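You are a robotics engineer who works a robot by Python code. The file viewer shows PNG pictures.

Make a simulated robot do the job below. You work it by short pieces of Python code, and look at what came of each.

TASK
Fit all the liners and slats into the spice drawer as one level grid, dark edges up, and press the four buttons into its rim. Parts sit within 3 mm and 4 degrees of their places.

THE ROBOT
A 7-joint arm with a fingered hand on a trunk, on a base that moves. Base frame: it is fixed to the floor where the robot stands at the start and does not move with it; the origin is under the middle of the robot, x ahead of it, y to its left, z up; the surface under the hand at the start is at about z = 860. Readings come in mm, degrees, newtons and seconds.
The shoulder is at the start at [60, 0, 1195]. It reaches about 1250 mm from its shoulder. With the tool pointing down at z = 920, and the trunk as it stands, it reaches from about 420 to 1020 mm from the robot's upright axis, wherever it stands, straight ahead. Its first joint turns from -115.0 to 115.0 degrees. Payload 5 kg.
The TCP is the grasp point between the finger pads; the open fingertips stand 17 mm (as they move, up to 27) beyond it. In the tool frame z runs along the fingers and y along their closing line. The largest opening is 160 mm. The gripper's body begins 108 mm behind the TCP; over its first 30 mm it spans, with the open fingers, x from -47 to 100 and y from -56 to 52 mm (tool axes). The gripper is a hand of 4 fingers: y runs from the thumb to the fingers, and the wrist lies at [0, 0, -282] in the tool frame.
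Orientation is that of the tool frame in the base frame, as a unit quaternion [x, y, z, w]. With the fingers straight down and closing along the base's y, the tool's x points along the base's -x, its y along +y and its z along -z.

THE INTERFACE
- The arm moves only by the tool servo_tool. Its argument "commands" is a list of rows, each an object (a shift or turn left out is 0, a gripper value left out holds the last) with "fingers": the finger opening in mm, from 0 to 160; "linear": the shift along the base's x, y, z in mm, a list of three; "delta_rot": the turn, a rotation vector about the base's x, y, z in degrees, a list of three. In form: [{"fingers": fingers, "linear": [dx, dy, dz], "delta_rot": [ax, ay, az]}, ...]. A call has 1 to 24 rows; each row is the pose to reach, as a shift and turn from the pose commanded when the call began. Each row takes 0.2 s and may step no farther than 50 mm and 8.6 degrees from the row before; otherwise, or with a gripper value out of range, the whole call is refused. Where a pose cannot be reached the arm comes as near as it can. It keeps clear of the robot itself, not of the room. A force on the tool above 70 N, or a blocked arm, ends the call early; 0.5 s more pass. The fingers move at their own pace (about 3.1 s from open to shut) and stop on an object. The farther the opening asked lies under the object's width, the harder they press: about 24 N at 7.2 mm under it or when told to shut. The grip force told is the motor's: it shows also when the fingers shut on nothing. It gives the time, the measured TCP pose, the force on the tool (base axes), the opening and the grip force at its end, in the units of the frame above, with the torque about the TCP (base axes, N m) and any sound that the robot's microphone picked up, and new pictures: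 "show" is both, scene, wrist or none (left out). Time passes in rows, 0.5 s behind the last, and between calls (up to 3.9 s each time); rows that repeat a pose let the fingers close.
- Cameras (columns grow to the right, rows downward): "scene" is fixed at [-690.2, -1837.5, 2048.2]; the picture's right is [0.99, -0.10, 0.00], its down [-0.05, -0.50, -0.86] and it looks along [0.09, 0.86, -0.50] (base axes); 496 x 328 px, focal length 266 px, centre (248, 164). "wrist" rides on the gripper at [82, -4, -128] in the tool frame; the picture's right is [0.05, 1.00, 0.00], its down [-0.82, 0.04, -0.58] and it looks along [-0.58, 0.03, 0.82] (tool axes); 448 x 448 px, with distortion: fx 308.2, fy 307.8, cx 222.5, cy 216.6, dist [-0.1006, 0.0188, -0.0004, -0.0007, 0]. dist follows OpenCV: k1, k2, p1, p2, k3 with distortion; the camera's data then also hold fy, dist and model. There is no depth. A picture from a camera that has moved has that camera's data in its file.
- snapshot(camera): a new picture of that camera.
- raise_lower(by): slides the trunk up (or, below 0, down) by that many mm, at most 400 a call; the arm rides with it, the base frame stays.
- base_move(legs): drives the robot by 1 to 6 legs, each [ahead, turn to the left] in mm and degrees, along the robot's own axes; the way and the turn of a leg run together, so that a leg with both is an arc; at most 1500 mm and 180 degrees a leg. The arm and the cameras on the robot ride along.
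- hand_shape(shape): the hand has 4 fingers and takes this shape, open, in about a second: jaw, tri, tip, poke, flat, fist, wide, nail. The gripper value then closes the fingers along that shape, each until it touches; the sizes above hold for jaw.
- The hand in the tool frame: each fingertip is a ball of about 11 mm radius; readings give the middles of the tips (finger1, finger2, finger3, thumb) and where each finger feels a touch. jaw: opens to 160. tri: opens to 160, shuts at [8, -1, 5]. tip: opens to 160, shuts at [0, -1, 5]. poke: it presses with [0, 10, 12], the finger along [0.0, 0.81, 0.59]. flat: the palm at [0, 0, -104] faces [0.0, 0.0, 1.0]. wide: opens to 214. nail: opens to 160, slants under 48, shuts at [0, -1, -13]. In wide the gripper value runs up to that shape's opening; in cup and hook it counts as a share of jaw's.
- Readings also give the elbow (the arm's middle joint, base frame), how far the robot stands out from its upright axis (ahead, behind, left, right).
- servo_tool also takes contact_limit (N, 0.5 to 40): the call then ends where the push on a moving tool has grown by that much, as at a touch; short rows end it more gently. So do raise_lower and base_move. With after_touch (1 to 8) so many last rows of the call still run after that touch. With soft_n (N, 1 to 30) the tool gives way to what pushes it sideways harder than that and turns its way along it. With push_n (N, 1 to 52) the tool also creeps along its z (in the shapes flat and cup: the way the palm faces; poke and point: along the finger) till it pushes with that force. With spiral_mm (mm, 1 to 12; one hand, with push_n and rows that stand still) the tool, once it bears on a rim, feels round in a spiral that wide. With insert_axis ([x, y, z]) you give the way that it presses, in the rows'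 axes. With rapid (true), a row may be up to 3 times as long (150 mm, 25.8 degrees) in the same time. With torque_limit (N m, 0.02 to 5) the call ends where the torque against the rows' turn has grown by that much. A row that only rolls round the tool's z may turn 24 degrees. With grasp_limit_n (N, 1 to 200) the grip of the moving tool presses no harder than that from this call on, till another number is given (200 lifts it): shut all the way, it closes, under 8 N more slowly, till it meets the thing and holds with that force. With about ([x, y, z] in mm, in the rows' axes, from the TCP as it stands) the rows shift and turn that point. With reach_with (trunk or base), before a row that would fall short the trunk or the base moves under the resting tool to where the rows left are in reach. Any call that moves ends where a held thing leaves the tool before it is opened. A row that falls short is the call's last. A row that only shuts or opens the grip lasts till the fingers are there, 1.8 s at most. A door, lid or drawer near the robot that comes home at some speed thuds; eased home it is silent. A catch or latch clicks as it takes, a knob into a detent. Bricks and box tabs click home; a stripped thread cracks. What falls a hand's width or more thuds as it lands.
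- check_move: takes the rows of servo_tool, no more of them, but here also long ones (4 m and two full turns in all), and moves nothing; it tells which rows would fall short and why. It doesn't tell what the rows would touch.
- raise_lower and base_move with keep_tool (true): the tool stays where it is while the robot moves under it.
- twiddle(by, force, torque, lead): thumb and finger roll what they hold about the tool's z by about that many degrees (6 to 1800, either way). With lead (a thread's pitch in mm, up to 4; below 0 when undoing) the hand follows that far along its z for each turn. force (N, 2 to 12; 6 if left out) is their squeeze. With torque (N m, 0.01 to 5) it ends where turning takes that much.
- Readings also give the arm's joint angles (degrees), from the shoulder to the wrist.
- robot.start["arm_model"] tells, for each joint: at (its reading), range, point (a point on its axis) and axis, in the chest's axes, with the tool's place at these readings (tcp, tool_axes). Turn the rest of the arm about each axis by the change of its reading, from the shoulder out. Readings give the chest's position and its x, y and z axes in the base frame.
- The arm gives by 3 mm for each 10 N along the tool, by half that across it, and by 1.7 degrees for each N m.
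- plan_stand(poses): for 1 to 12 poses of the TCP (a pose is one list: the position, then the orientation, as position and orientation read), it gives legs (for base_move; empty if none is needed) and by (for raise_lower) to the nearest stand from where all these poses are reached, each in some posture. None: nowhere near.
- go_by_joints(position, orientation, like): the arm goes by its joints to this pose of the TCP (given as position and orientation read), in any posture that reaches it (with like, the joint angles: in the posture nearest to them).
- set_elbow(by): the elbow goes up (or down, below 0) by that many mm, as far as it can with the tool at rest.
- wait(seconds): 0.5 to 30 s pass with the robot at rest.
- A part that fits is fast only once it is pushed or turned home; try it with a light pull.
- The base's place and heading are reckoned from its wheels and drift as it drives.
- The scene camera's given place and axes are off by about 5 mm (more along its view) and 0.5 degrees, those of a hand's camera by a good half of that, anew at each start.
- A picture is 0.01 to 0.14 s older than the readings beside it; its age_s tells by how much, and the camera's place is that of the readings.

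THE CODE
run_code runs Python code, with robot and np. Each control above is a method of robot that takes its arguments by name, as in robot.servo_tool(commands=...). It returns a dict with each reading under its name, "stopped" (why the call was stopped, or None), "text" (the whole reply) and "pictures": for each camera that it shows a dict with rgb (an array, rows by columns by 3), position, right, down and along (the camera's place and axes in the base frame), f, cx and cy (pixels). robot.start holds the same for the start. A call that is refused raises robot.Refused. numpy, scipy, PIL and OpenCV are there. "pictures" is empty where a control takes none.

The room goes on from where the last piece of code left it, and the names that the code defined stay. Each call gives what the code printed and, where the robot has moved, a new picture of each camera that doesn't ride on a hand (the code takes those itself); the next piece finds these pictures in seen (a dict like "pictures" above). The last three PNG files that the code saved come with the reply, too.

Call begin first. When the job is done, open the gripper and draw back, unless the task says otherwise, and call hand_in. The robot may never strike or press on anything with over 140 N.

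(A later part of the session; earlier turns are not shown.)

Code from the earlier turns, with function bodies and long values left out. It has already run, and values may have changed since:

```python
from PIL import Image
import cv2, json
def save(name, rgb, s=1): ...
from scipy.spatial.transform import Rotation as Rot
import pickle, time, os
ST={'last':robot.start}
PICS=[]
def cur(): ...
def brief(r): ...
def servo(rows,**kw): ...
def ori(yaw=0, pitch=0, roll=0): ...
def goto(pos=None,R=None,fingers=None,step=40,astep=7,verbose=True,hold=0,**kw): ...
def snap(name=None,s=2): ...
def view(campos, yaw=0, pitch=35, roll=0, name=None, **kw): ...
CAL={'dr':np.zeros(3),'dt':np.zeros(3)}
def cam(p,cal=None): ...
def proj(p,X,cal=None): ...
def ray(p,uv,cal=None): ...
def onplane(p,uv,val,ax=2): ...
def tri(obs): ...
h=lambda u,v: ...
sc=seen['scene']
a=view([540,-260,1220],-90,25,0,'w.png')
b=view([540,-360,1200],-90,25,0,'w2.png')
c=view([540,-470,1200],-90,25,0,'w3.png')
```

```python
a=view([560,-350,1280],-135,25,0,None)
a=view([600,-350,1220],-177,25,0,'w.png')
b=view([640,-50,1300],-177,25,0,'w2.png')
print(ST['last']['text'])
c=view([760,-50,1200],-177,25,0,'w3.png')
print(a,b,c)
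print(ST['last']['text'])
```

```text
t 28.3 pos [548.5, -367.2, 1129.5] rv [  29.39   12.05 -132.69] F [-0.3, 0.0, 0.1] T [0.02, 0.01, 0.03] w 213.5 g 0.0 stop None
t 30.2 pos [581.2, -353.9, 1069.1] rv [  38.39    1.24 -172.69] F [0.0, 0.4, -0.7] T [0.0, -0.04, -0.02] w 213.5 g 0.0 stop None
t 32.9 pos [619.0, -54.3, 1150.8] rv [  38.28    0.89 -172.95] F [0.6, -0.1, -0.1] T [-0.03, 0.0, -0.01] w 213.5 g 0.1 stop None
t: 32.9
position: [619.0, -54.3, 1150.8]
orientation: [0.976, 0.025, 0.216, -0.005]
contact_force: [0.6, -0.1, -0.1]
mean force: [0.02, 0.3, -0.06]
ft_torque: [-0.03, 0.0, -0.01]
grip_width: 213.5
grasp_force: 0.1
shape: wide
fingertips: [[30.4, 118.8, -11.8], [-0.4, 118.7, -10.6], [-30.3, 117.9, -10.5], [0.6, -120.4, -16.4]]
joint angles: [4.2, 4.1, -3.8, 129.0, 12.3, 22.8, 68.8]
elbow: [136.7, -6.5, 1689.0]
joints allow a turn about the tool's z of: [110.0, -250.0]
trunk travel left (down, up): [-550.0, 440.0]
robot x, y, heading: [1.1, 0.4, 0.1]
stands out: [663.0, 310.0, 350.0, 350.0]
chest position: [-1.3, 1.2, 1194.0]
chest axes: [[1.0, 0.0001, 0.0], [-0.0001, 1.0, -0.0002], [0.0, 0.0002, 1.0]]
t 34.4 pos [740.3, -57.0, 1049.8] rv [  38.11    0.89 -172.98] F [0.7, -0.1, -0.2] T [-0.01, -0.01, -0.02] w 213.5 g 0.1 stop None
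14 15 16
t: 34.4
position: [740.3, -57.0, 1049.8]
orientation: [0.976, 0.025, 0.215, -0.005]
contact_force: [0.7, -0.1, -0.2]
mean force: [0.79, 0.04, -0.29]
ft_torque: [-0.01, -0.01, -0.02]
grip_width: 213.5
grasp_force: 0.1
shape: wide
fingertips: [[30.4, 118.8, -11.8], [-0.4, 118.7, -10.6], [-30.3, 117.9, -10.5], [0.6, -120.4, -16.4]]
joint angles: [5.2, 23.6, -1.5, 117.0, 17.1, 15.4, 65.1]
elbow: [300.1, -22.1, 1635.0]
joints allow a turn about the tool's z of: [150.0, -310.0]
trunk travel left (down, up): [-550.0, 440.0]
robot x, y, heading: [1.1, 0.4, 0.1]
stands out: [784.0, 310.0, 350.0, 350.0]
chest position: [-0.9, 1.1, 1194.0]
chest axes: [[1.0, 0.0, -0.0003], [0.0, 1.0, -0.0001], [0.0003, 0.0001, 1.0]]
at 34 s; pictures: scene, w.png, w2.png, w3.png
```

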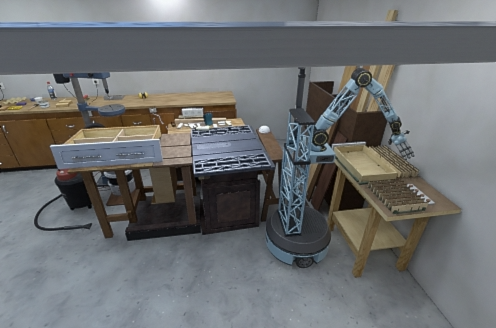

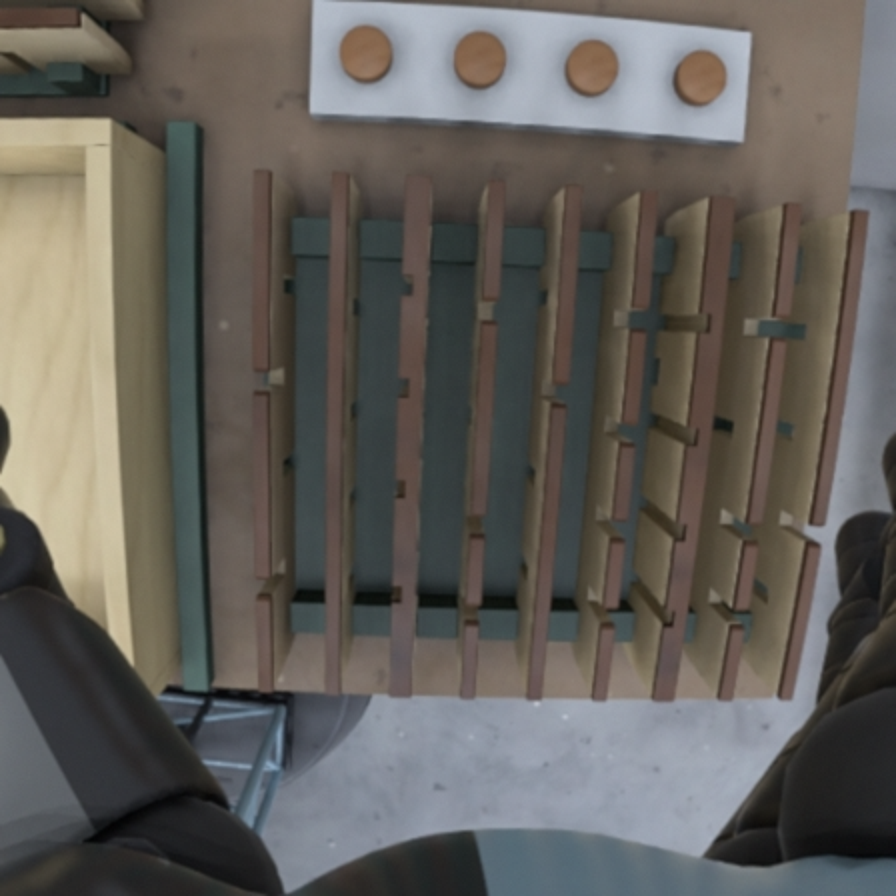

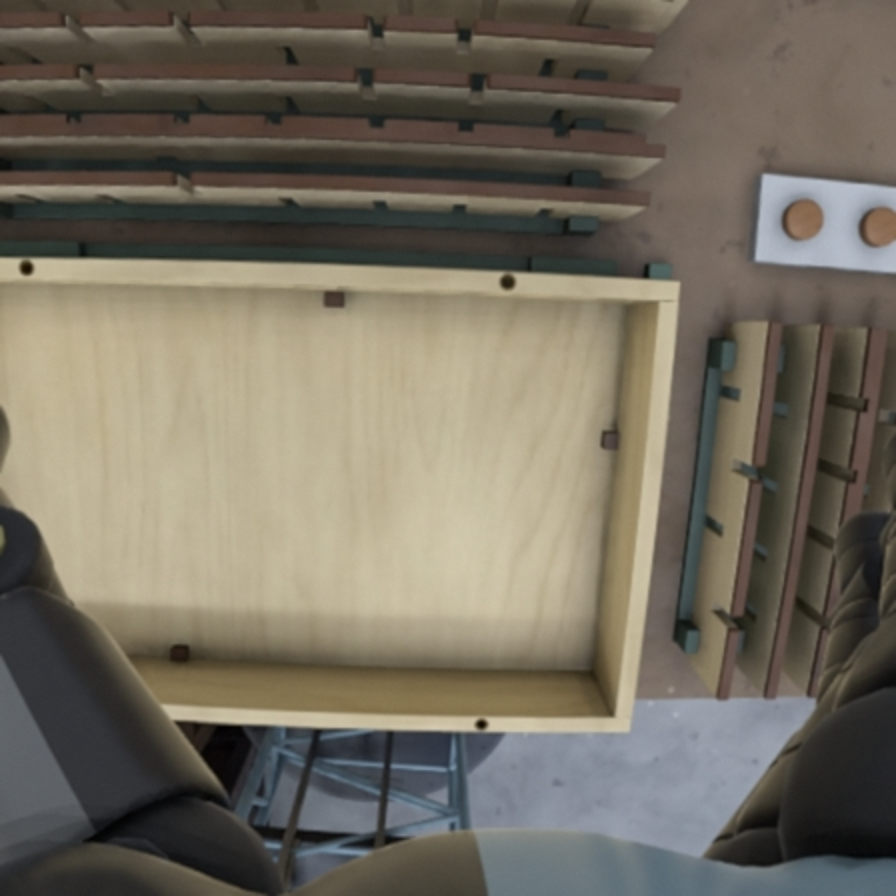

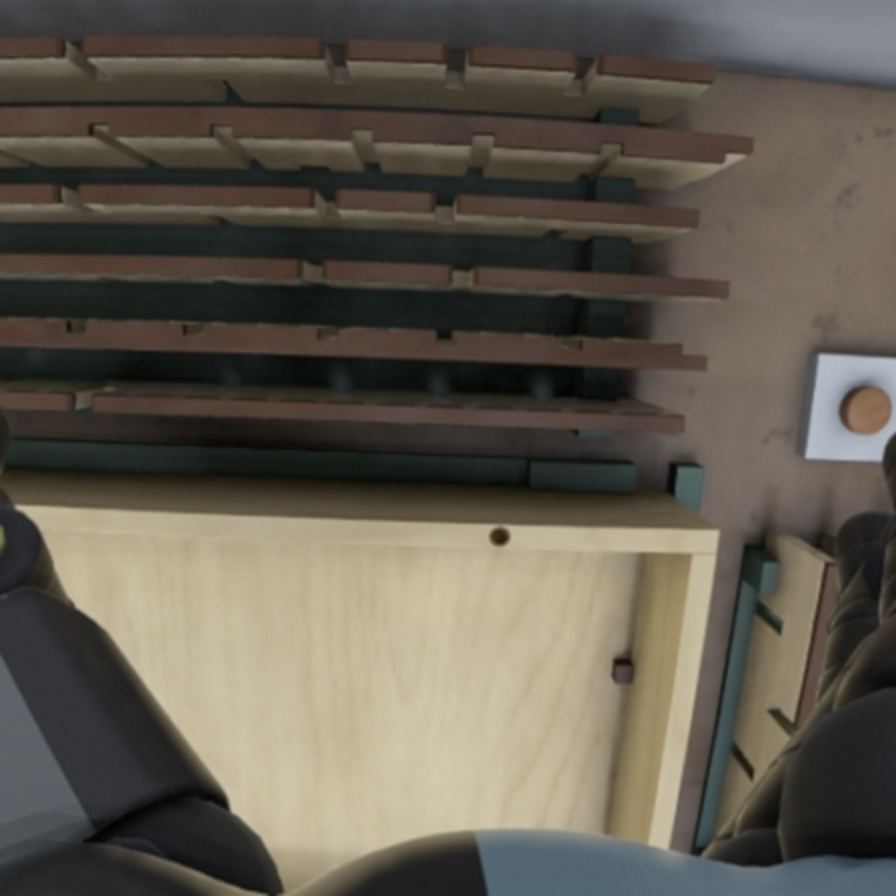

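```python
a=view([760,90,1200],-177,25,0,'w.png')
b=view([755,220,1200],-177,25,0,'w2.png')
c=view([640,200,1230],-177,35,0,'w3.png')
d=view([640,-50,1230],-177,35,0,None)
e=view([560,80,1400],-177,30,0,None)
print(a,b,c,d,e)
print(ST['last']['text'])
```

```text
t 35.8 pos [740.9, 84.2, 1048.7] rv [  38.11    0.71 -172.99] F [0.2, 0.5, 0.1] T [-0.02, 0.01, 0.01] w 213.5 g 0.0 stop None
t 37.9 pos [734.0, 218.1, 1045.9] rv [  39.05    1.77 -172.3 ] F [-0.3, -1.1, 1.0] T [0.01, 0.04, 0.0] w 213.5 g 0.1 stop None
t 39.7 pos [647.5, 196.1, 1081.2] rv [  52.85    1.24 -169.18] F [0.3, -0.4, -0.2] T [0.0, 0.01, 0.02] w 213.5 g 0.0 stop None
t 42.8 pos [646.8, -55.2, 1078.5] rv [  53.54    1.06 -168.97] F [-0.3, 0.3, -0.4] T [0.01, 0.04, -0.03] w 213.5 g 0.1 stop None
t 46.6 pos [554.0, 76.5, 1246.8] rv [  45.54    0.89 -171.18] F [-0.2, 0.6, 0.3] T [0.0, -0.02, -0.04] w 213.5 g 0.0 stop None
17 18 19 20 21
t: 46.6
position: [554.0, 76.5, 1246.8]
orientation: [0.966, 0.025, 0.257, -0.005]
contact_force: [-0.2, 0.6, 0.3]
mean force: [-0.15, 0.24, 0.25]
ft_torque: [0.0, -0.02, -0.04]
grip_width: 213.5
grasp_force: 0.0
shape: wide
fingertips: [[30.4, 118.8, -11.8], [-0.4, 118.7, -10.6], [-30.3, 117.9, -10.5], [0.6, -120.4, -16.4]]
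joint angles: [97.5, 25.4, 124.1, 132.5, -49.3, 42.8, 142.9]
elbow: [68.8, -194.2, 1656.5]
joints allow a turn about the tool's z of: [40.0, -340.0]
trunk travel left (down, up): [-550.0, 440.0]
robot x, y, heading: [1.1, 0.4, 0.1]
stands out: [596.0, 310.0, 350.0, 350.0]
chest position: [-0.3, 0.4, 1194.8]
chest axes: [[1.0, 0.0, -0.0001], [0.0, 1.0, 0.0001], [0.0001, -0.0001, 1.0]]
at 47 s; pictures: scene, w.png, w2.png, w3.png
```

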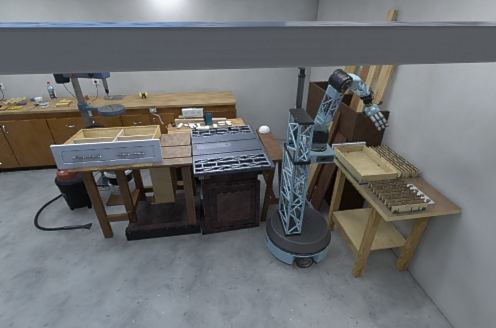

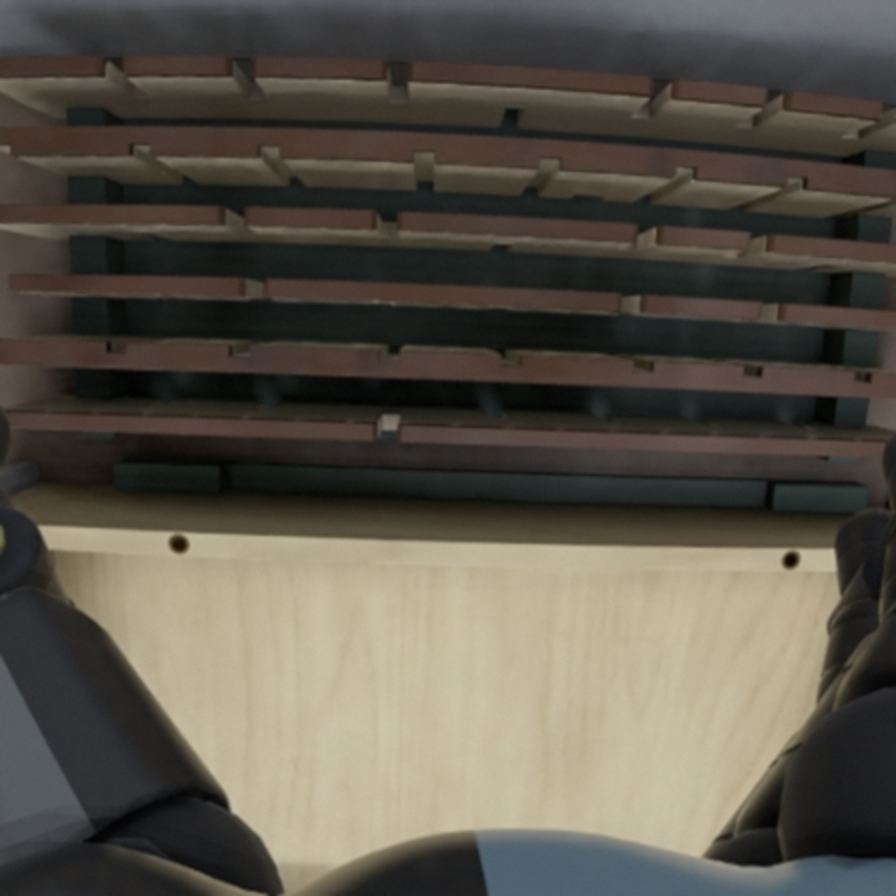

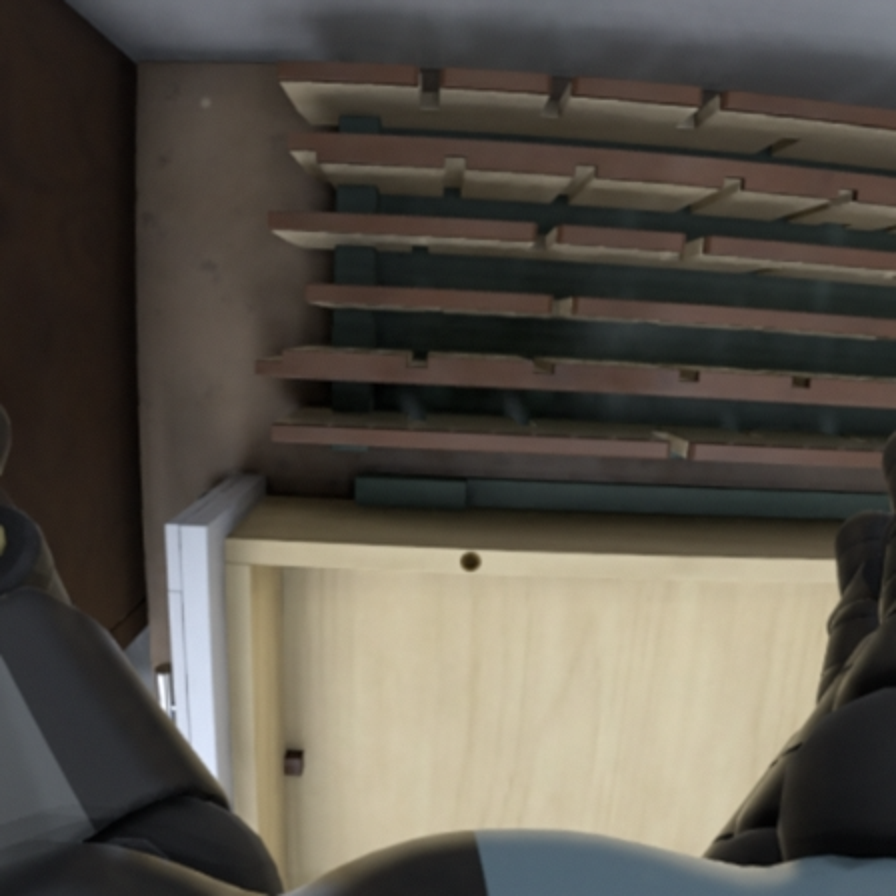

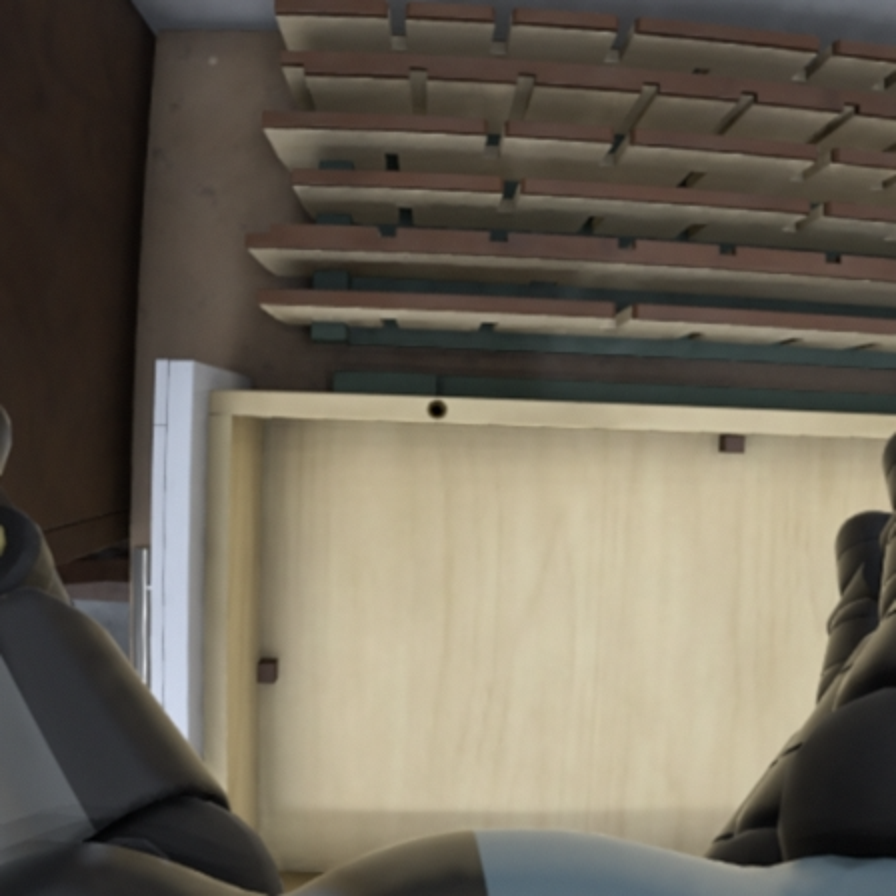

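```python
from scipy.optimize import least_squares
from scipy import ndimage as ndi
pickle.dump(PICS,open('pics.pkl','wb'))
H={'h0':tri([(7,h(252,563)),(9,h(581,455)),(15,h(508,282))])[0],
   'h1':tri([(7,h(619,555)),(9,h(588,48)),(15,h(27,267))])[0],
   'h2':tri([(7,h(237,180)),(9,h(191,459)),(15,h(482,724))])[0],
   'h3':tri([(7,h(622,176)),(9,h(168,53)),(4,h(577,20))])[0]}
B={'b0':tri([(10,h(783,410)),(11,h(820,230)),(14,h(365,52))])[0],
   'b1':tri([(10,h(774,509)),(11,h(812,342)),(14,h(480,58))])[0],
   'b2':tri([(10,h(765,601)),(11,h(803,449)),(14,h(593,66))])[0],
   'b3':tri([(10,h(755,686)),(11,h(793,550)),(14,h(702,76))])[0]}
print(H,B)
def hole_centroid(p,X):
    uv=proj(p,X); 
    C,Rm=cam(p); dep=(X-C)@Rm[:,2]
    if dep<0 or not(8<uv[0]<440 and 8<uv[1]<440): return None
    g=p['rgb'].astype(float)[...,0]
    # ortho patch in rim plane
    c=X.copy()
    for it in range(4):
        s=np.arange(-9,9.01,0.25); gx,gy=np.meshgrid(s,s)
        P=np.stack([c[0]+gx,c[1]+gy,np.full_like(gx,c[2])],-1)
        q=proj(p,P); v=ndi.map_coordinates(g,[q[...,1],q[...,0]],order=1)
        rr=np.hypot(gx,gy)
        m=rr<(8 if it==0 else 5.5)
        bg=np.percentile(v[rr<7.5],85); lo=v[m].min()
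        if bg<110 or lo>0.6*bg: return None
        w=np.clip((bg*0.85-v)/(bg*0.85-0.5*bg),0,1)*m
        lab,n=ndi.label(w>0); k=lab.flat[np.argmin(np.where(m,v,999))]; w=w*(lab==k)
        c=c+np.array([(w*gx).sum()/w.sum(),(w*gy).sum()/w.sum(),0])
    return proj(p,c), np.sqrt(w.sum()/16/np.pi)*2
OBS=[]
for i,p in enumerate(PICS):
    if i<4: continue
    for k,X in H.items():
        o=hole_centroid(p,X)
        if o is not None:
            OBS.append((i,k,o[0])); print(i,k,o[0],round(o[1],1),o[0]-proj(p,X))
```

```text
{'h0': array([669.9 , -87.06, 944.02]), 'h1': array([655.72, 198.58, 932.49]), 'h2': array([ 385.68, -103.56,  942.77]), 'h3': array([359.81, 189.1 , 916.58])} {'b0': array([ 739.64, -300.19,  883.61]), 'b1': array([ 742.44, -359.12,  884.26]), 'b2': array([ 745.44, -417.59,  885.25]), 'b3': array([ 748.19, -475.56,  886.68])}
4 h0 [ 71.48 237.1 ] 8.5 [6.43 1.18]
4 h1 [289.29 234.16] 9.0 [3.4  1.08]
4 h2 [64.17  9.89] 6.1 [ 5.84 -0.57]
4 h3 [288.07   9.66] 8.5 [ 0.57 -2.  ]
5 h0 [228.   259.14] 9.0 [3.75 1.13]
6 h1 [165.09 242.15] 9.1 [6.19 3.77]
7 h0 [125.64 281.72] 8.7 [4.14 1.07]
7 h1 [309.16 277.84] 8.9 [3.15 1.91]
7 h2 [118.16  89.49] 8.3 [4.61 0.22]
7 h3 [310.41  87.21] 8.6 [1.71 0.55]
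8 h0 [200.85 279.28] 8.5 [3.61 0.26]
8 h1 [337.26 142.78] 9.2 [3.07 0.97]
8 h2 [ 55.01 145.2 ] 8.3 [ 3.21 -0.07]
9 h0 [290.5  227.03] 8.7 [2.18 1.98]
9 h1 [293.72  23.74] 8.9 [2.03 2.3 ]
9 h2 [ 93.92 229.21] 8.5 [0.33 2.25]
9 h3 [83.27 26.32] 8.7 [0.18 3.32]
15 h0 [253.12 134.62] 8.9 [ 1.83 -2.36]
15 h1 [ 11.47 124.89] 9.5 [ 0.6 -4.2]
15 h2 [240.25 361.86] 8.6 [1.66 2.75]
16 h0 [249.4  267.84] 8.5 [ 5.08 -3.79]
17 h0 [395.   279.53] 8.7 [-2.82 -1.91]
17 h1 [ 88.73 270.17] 8.9 [2.15 3.51]
18 h1 [234.73 278.43] 8.9 [2.71 0.76]
19 h1 [217.99 202.98] 9.1 [2.51 2.87]
20 h0 [255.44 180.69] 9.9 [ 1.38 -6.44]
21 h2 [320.9  313.47] 8.5 [-0.15  4.2 ]
at 47 s; pictures: none, as the robot has not moved
```

```python
man={'b0':[(10,783,410),(11,820,230),(14,365,52),(5,121,592),(8,295,730),(9,621,667),(15,803,218)],
'b1':[(10,774,509),(11,812,342),(14,480,58),(12,833,129),(8,255,768),(9,617,724)],
'b2':[(10,765,601),(11,803,449),(14,593,66),(12,827,245),(9,613,777)],
'b3':[(10,755,686),(11,793,550),(14,702,76),(12,819,357)]}
man['b1']=[(10,774,509),(11,812,342),(14,480,58),(8,255,768),(9,617,724)]
man['b2']=[(10,765,601),(11,803,449),(14,593,66),(9,613,777),(12,827,245)]
man['b1'].append((12,833,129))
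OB=[o for o in OBS if not(o[0]==4 and o[1]=='h2')]+[(i,k,h(u,v)) for k in man for i,u,v in man[k]]
names=list(H)+list(B)
def res(x):
    cal={'dr':x[:3],'dt':x[3:6]}; P=dict(zip(names,x[6:].reshape(-1,3)))
    return np.concatenate([proj(PICS[i],P[k],cal)-uv for i,k,uv in OB])
x0=np.concatenate([np.zeros(6)]+[{**H,**B}[k] for k in names])
s=least_squares(res,x0,loss='soft_l1')
print(s.x[:6]); print(s.x[6:].reshape(-1,3))
rr=res(s.x).reshape(-1,2)
for (i,k,uv),e in sorted(zip(OB,rr),key=lambda t:t[0][0]): print(i,k,e)
```

```text
[ 0.32 -0.06  0.07 -3.38  0.46 -6.97]
[[ 671.76  -86.89  940.62]
 [ 655.76  200.21  939.36]
 [ 379.85 -103.24  942.34]
 [ 361.49  183.68  935.96]
 [ 742.56 -296.64  881.67]
 [ 745.09 -356.69  882.92]
 [ 747.62 -416.53  884.38]
 [ 749.92 -475.81  886.01]]
4 h0 [0.37 1.  ]
4 h1 [0.85 0.76]
4 h3 [0.1  0.04]
5 h0 [-0.22  0.28]
5 b0 [-0.84  0.12]
6 h1 [-0.85 -1.73]
7 h0 [0.53 0.08]
7 h1 [ 0.52 -0.12]
7 h2 [ 0.09 -0.5 ]
7 h3 [-0.5 -0.3]
8 h0 [0.38 0.25]
8 h1 [0.26 0.48]
8 h2 [-0.44 -0.37]
8 b0 [-0.22  0.61]
8 b1 [-1.14  0.9 ]
9 h0 [ 0.14 -1.32]
9 h1 [ 0.47 -0.78]
9 h2 [ 0.43 -1.34]
9 h3 [ 0.21 -0.32]
9 b0 [-0.28 -0.84]
9 b1 [-0.6  -0.58]
9 b2 [-0.89  0.08]
10 b0 [-0.04  0.02]
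10 b1 [ 0.19 -0.01]
10 b2 [-0.01  0.55]
10 b3 [-0.11  1.2 ]
11 b0 [-0.61 -0.64]
11 b1 [-0.19 -0.75]
11 b2 [-0.09 -0.6 ]
11 b3 [-0.27 -0.63]
12 b1 [0.26 1.51]
12 b2 [0.5  1.09]
12 b3 [0.65 0.83]
14 b0 [ 0.24 -0.12]
14 b1 [-0.6  -0.13]
14 b2 [-0.99 -0.06]
14 b3 [-1.21  0.11]
15 h0 [0.4  3.84]
15 h1 [1.52 6.68]
15 h2 [0.37 0.  ]
15 b0 [-0.23 -0.62]
16 h0 [-1.79  0.34]
17 h0 [ 1.01 -1.79]
17 h1 [ 0.29 -1.02]
18 h1 [-0.22  1.49]
19 h1 [-0.17 -1.75]
20 h0 [1.19 6.73]
21 h2 [ 0.65 -0.78]
at 47 s; pictures: none, as the robot has not moved
```

```python
OB=[o for o in OB if (o[0],o[1]) not in [(15,'h0'),(15,'h1'),(20,'h0')]]+[(15,'h0',h(508,282)),(15,'h1',h(27,267))]
s=least_squares(res,x0,loss='soft_l1')
print(s.x[:6]); print(s.x[6:].reshape(-1,3)); print(np.std(res(s.x)))
CAL['dr']=s.x[:3]; CAL['dt']=s.x[3:6]
print('S0 end near',tri([(10,h(156,351)),(11,h(129,121)),(14,h(265,690)),(9,h(232,661))]))
print('S0 end far',tri([(10,h(702,344)),(11,h(736,118)),(14,h(263,171)),(9,h(553,659))]))
print('S8 end near',tri([(11,h(185,723)),(12,h(168,514)),(14,h(786,699))]))
print('S8 end far',tri([(11,h(696,711)),(12,h(724,506)),(14,h(860,211))]))
print('L0 -y',tri([(16,h(684,424)),(15,h(650,200)),(4,h(48,551)),(5,h(305,613))]))
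print('L0 +y',tri([(18,h(272,433)),(19,h(260,298)),(4,h(704,541)),(6,h(506,578))]))
print('rim c',tri([(7,h(124,570)),(9,h(585,584)),(15,h(679,282)),(16,h(718,530))]))
print('rim c',tri([(7,h(103,180)),(9,h(196,588)),(15,h(629,731))]))
print('floor c',tri([(7,h(155,213)),(9,h(233,546)),(15,h(594,671))]))
print('key',tri([(7,h(396,527)),(9,h(553,307)),(15,h(334,298)),(19,h(732,443))]))
print('spot',tri([(10,h(533,272)),(11,h(545,77)),(14,h(224,325)),(5,h(241,361))]))
```

```text
[ 0.23 -0.1   0.15 -3.49 -1.55 -0.98]
[[ 670.61  -87.84  933.06]
 [ 655.57  200.33  931.87]
 [ 379.03 -103.21  935.13]
 [ 361.92  183.43  931.17]
 [ 742.11 -296.7   875.89]
 [ 744.79 -356.71  877.02]
 [ 747.33 -416.52  878.41]
 [ 749.94 -475.9   879.42]]
0.6373757154462433
S0 end near (array([ 403.25, -275.01,  926.38]), [[0.6, 0.7], [0.6, -1.8], [1.0, 0.2], [-0.6, -0.1]])
S0 end far (array([ 665.67, -261.43,  926.72]), [[-0.1, 1.1], [0.1, -0.6], [-0.2, -0.4], [-0.2, -0.3]])
S8 end near (array([ 420.61, -559.14,  930.78]), [[0.5, -0.4], [-0.7, -0.0], [0.3, -0.1]])
S8 end far (array([ 678.61, -545.32,  930.86]), [[-0.0, -0.6], [0.1, 0.1], [0.6, 0.1]])
L0 -y (array([ 730.28, -169.58,  918.26]), [[-2.5, -0.9], [-0.9, -1.0], [-2.3, 0.0], [-0.7, -1.3]])
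L0 +y (array([704.07, 294.77, 922.99]), [[0.3, -0.2], [-1.0, -1.5], [0.5, 0.4], [-1.2, -2.1]])
rim c (array([ 682.45, -191.83,  932.01]), [[0.3, 0.4], [-1.2, -0.7], [1.2, -1.3], [0.3, 0.6]])
rim c (array([ 382.07, -205.05,  938.8 ]), [[-0.3, 0.1], [-0.0, -0.9], [0.7, 0.1]])
floor c (array([ 391.  , -193.55,  876.6 ]), [[-0.8, 0.1], [-0.5, -0.5], [-0.3, -0.4]])
key (array([652.15,  21.04, 876.77]), [[0.4, 0.4], [-0.4, -0.3], [0.8, 0.1], [0.2, 0.1]])
spot (array([ 591.36, -224.59,  857.61]), [[-0.1, 0.0], [0.1, -0.4], [0.4, 0.0], [0.0, 0.0]])
at 47 s; pictures: none, as the robot has not moved
```

```python
from PIL import ImageDraw
TH=3.1; O=np.array([519.0,48.0,0])
def Rz(a): return Rot.from_euler('z',a,degrees=True).as_matrix()
def W(q): return np.asarray(q,float)@Rz(TH).T+O      # drawer frame -> base
def D(x): return (np.asarray(x,float)-O)@Rz(TH)      # base -> drawer frame
def samp(p,P,order=3):
    q=proj(p,P); 
    C,Rm=cam(p); ok=((P-C)@Rm[:,2])>0
    qq=(P-C)@Rm; ok&=(np.hypot(qq[...,0],qq[...,1])<1.3*qq[...,2])
    im=cv2.remap(np.ascontiguousarray(p['rgb']),q[...,0].astype(np.float32),q[...,1].astype(np.float32),cv2.INTER_CUBIC)
    im[~ok]=0
    return im
def ortho(i,ur,vr,z,s=3,grid=20,name=None,gain=1.0):
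    # picture: right = +v (drawer y), down = +u (drawer x)
    u=np.arange(ur[0],ur[1],1/s); v=np.arange(vr[0],vr[1],1/s)
    V,U=np.meshgrid(v,u)
    im=samp(PICS[i],W(np.stack([U,V,np.full_like(U,z)],-1)))
    im=Image.fromarray(np.clip(im*gain,0,255).astype(np.uint8)); d=ImageDraw.Draw(im)
    if grid:
        for a in np.arange(np.ceil(ur[0]/grid)*grid,ur[1],grid):
            y=(a-ur[0])*s; d.line([(0,y),(8,y)],fill=(255,255,0)); d.text((10,y-5),'%d'%a,fill=(255,255,0))
        for a in np.arange(np.ceil(vr[0]/grid)*grid,vr[1],grid):
            x=(a-vr[0])*s; d.line([(x,0),(x,8)],fill=(255,255,0)); d.text((x-10,10),'%d'%a,fill=(255,255,0))
    if name: im.save(name)
    return im
ortho(11,(-160,160),(-630,-290),927,3,name='w.png',gain=1.3)
ortho(4,(-170,350),(-270,270),927,2,name='w2.png',gain=1.2)
ortho(17,(130,350),(-250,260),927,3,name='w3.png',gain=1.5)
```

```text
at 47 s; pictures: w.png, w2.png, w3.png
```

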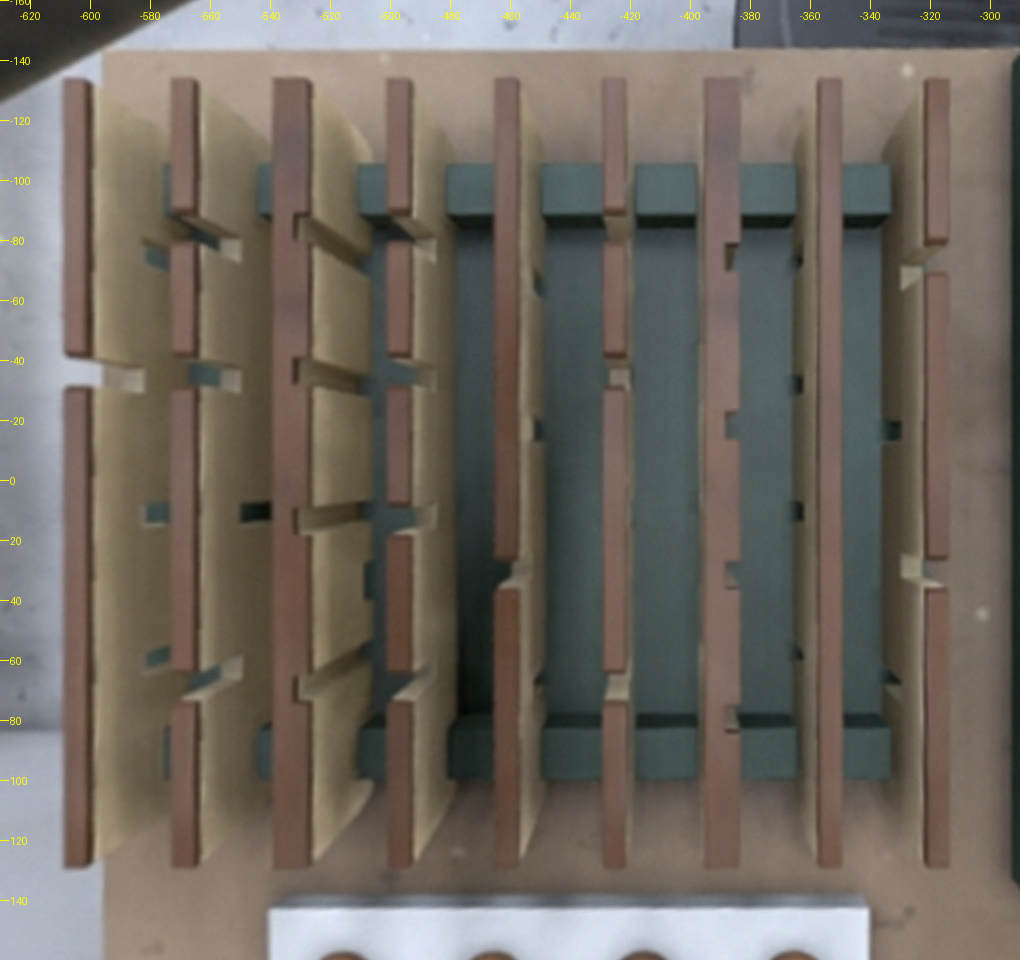

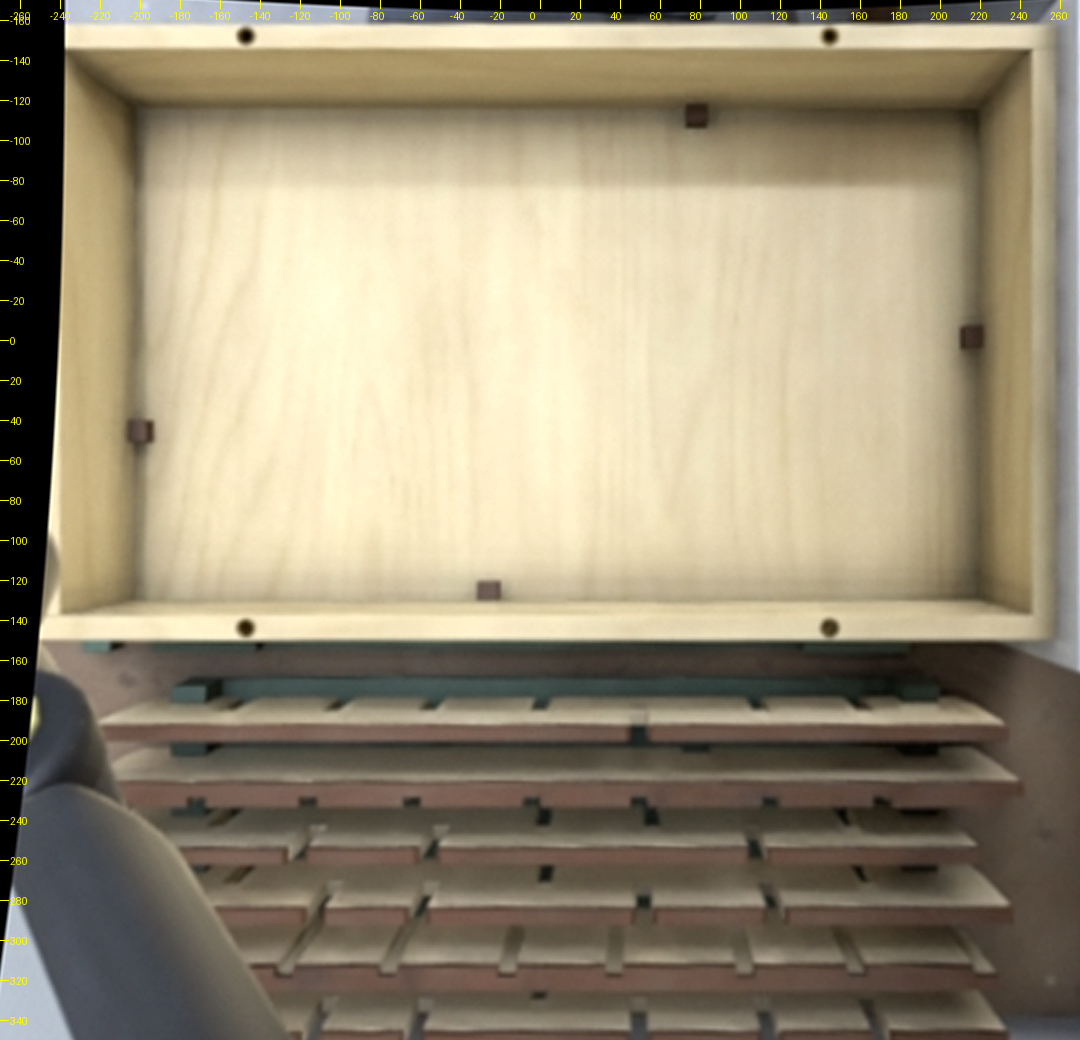

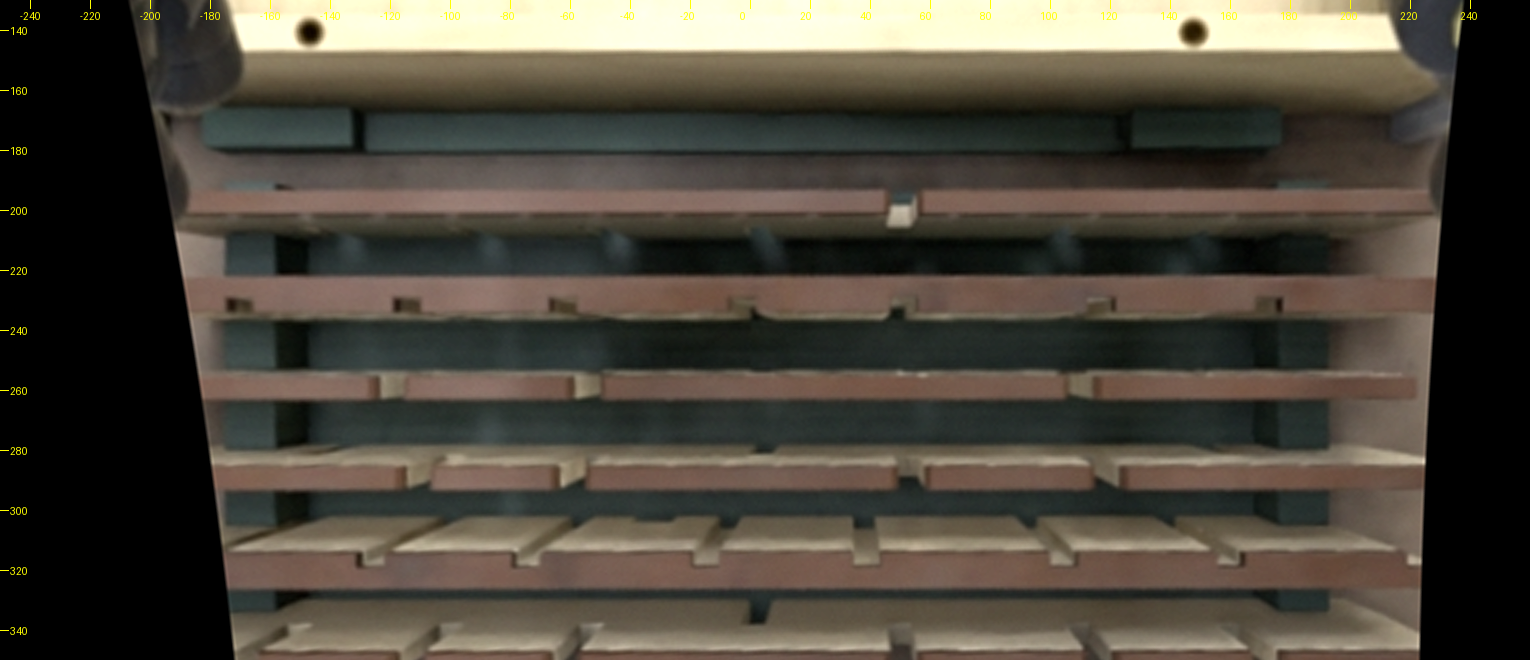

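```python
mask=Image.new('L',(896,896),255); d=ImageDraw.Draw(mask)
d.polygon([(0,390),(22,420),(20,495),(65,555),(85,600),(130,630),(240,790),(295,860),(400,828),(480,818),(600,825),(700,842),(780,740),(805,685),(825,515),(875,500),(875,425),(896,415),(896,896),(0,896)],fill=0)
MASKW=np.array(mask.resize((448,448)))>250
M={}
M.update(dict(du=-2.,dv=0.,dyaw=0.,ao=152.,bo=252.,tw=12.,zr=932.,vh=144.,zt=925.,ts=8.,tl=12.,Ls=263.,Ll=463.,Lq=479.,sw=10.,gw=9.,gd=4.,Lsl=263.))
Stop={0:[-72,33.5],1:[],2:[-72,-16,33.5,81.5],3:[-82,-34,71],4:[33.5],5:[-82,-34,15.5,71],6:[-82,-34,15.5,71],7:[-82,-34,71],8:[-34]}
for k,v in enumerate([-318,-353.5,-389.5,-425,-461,-497,-532.5,-568.5,-604]):
    M['S%du'%k]=-2.6; M['S%dv'%k]=v; M['S%dy'%k]=0.
for k,(u,v) in enumerate([(197,3),(227,2),(258,-4),(288.5,5),(319.5,-11),(350,2)]):
    M['L%du'%k]=u; M['L%dv'%k]=v; M['L%dy'%k]=0.
for j,a in enumerate([-82,-34,15.5,71]): M['A%d'%j]=a
for j,a in enumerate([-172,-116,-64,-4.5,49.5,115,171.5]): M['V%d'%j]=a
SDEF={0:(-1,[1,3]),1:(1,[]),2:(-1,[0,1,2,3]),3:(1,[0,1,3]),4:(-1,[1]),5:(1,[0,1,2,3]),6:(1,[0,1,2,3]),7:(1,[0,1,3]),8:(1,[1])}
LDEF={0:(1,[4]),1:(1,list(range(7))),2:(-1,[1,4,5]),3:(1,[1,2,4,5]),4:(1,list(range(7))),5:(1,[0,1,2,4,5,6])}
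def part_segs(L,t,slots,liner,side,M,rab=False):
    # local coords (a along, b across); returns list of (p0,p1,n)
    S=[]; w=(M['gw'] if liner else M['sw'])/2
    cuts=[-L/2]+[x for s in sorted(slots) for x in (s-w,s+w)]+[L/2]
    for sg in (-1,1):
        if liner and sg!=side: S.append(((-L/2+3,sg*t/2),(L/2-3,sg*t/2),12)); continue
        for j in range(0,len(cuts),2):
            a,b=cuts[j]+3,cuts[j+1]-3
            if rab and j==0: a+=12
            if rab and j==len(cuts)-2: b-=12
            S.append(((a,sg*t/2),(b,sg*t/2),3 if slots else 12))
    for e in (-L/2,L/2):
        if rab: S.append(((e,-side*3.5),(e,-side*0.5),2))
        else: S.append(((e,-1.5),(e,1.5),2))
    for x in cuts[1:-1]:
        if not liner: S.append(((x,-1.5),(x,1.5),2))
        else: S.append(((x,side*(t/2-2.2)),(x,side*(t/2-1.8)),1))
    return S
def segs_to_pts(S,org,ang,z,tag):
    c,s=np.cos(np.radians(ang)),np.sin(np.radians(ang)); P=[];T=[]
    for p0,p1,n in S:
        p0=np.array(p0);p1=np.array(p1); f=(np.arange(n)+.5)/n
        P.append(p0+f[:,None]*(p1-p0)); T.append(np.tile((p1-p0)/np.linalg.norm(p1-p0),(n,1)))
    P=np.concatenate(P);T=np.concatenate(T); Rm=np.array([[c,-s],[s,c]])
    P=P@Rm.T+org; T=T@Rm.T
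    return np.c_[P,np.full(len(P),z)],np.c_[T,np.zeros(len(P))],[tag]*len(P)
def model(M):
    out=[]
    for k,(f,sl) in SDEF.items():
        ln=k in(2,6)
        out.append(segs_to_pts(part_segs(M['Lsl'] if ln else M['Ls'],M['tl'] if ln else M['ts'],[f*M['A%d'%j] for j in sl],ln,1,M),(M['S%du'%k],M['S%dv'%k]),M['S%dy'%k],M['zt'],'S%d'%k))
    for k,(f,sl) in LDEF.items():
        ln=k in(1,4)
        out.append(segs_to_pts(part_segs(M['Lq'] if ln else M['Ll'],M['tl'] if ln else M['ts'],[f*M['V%d'%j] for j in sl],ln,-1 if k==1 else 1,M,ln),(M['L%du'%k],M['L%dv'%k]),90+M['L%dy'%k],M['zt'],'L%d'%k))
    a,b,t=M['ao'],M['bo'],M['tw']; S=[]
    for sg in(-1,1):
        S+=[((sg*a,-b+8),(sg*a,b-12),24),((sg*(a-t),-b+20),(sg*(a-t),b-20),24),((-a+20,sg*(b-t)),(a-20,sg*(b-t)),16)]
    S+=[((-a+8,-b),(a-8,-b),16)]
    out.append(segs_to_pts(S,(M['du'],M['dv']),M['dyaw'],M['zr'],'D'))
    P=np.concatenate([o[0] for o in out]);T=np.concatenate([o[1] for o in out]);tags=np.array(sum([o[2] for o in out],[]))
    hs=np.array([[a-t/2,-M['vh'],0],[a-t/2,M['vh'],0],[-a+t/2,-M['vh'],0],[-a+t/2,M['vh'],0]])@Rz(M['dyaw']).T+[M['du'],M['dv'],M['zr']]
    return W(P),T@Rz(TH).T,tags,W(hs)
def overlay(i,P,name,s=3,col=(0,255,0),crop=None,gain=1.2):
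    p=PICS[i]; im=Image.fromarray(np.clip(p['rgb']*gain,0,255).astype(np.uint8)).resize((448*s,448*s),Image.BICUBIC); d=ImageDraw.Draw(im)
    C,Rm=cam(p); qq=(P-C)@Rm; ok=(qq[:,2]>0)&(np.hypot(qq[:,0],qq[:,1])<1.3*qq[:,2])
    for u,v in (proj(p,P[ok])+.5)*s-.5: d.ellipse([u-1,v-1,u+1,v+1],fill=col)
    if crop: im=im.crop([c*s for c in crop])
    im.save(name)
P,T,tags,hs=model(M); print(len(P))
overlay(4,P,'w.png',2); overlay(16,P,'w2.png',2); overlay(18,P,'w3.png',2)
```

```text
738
at 47 s; pictures: w.png, w2.png, w3.png
```

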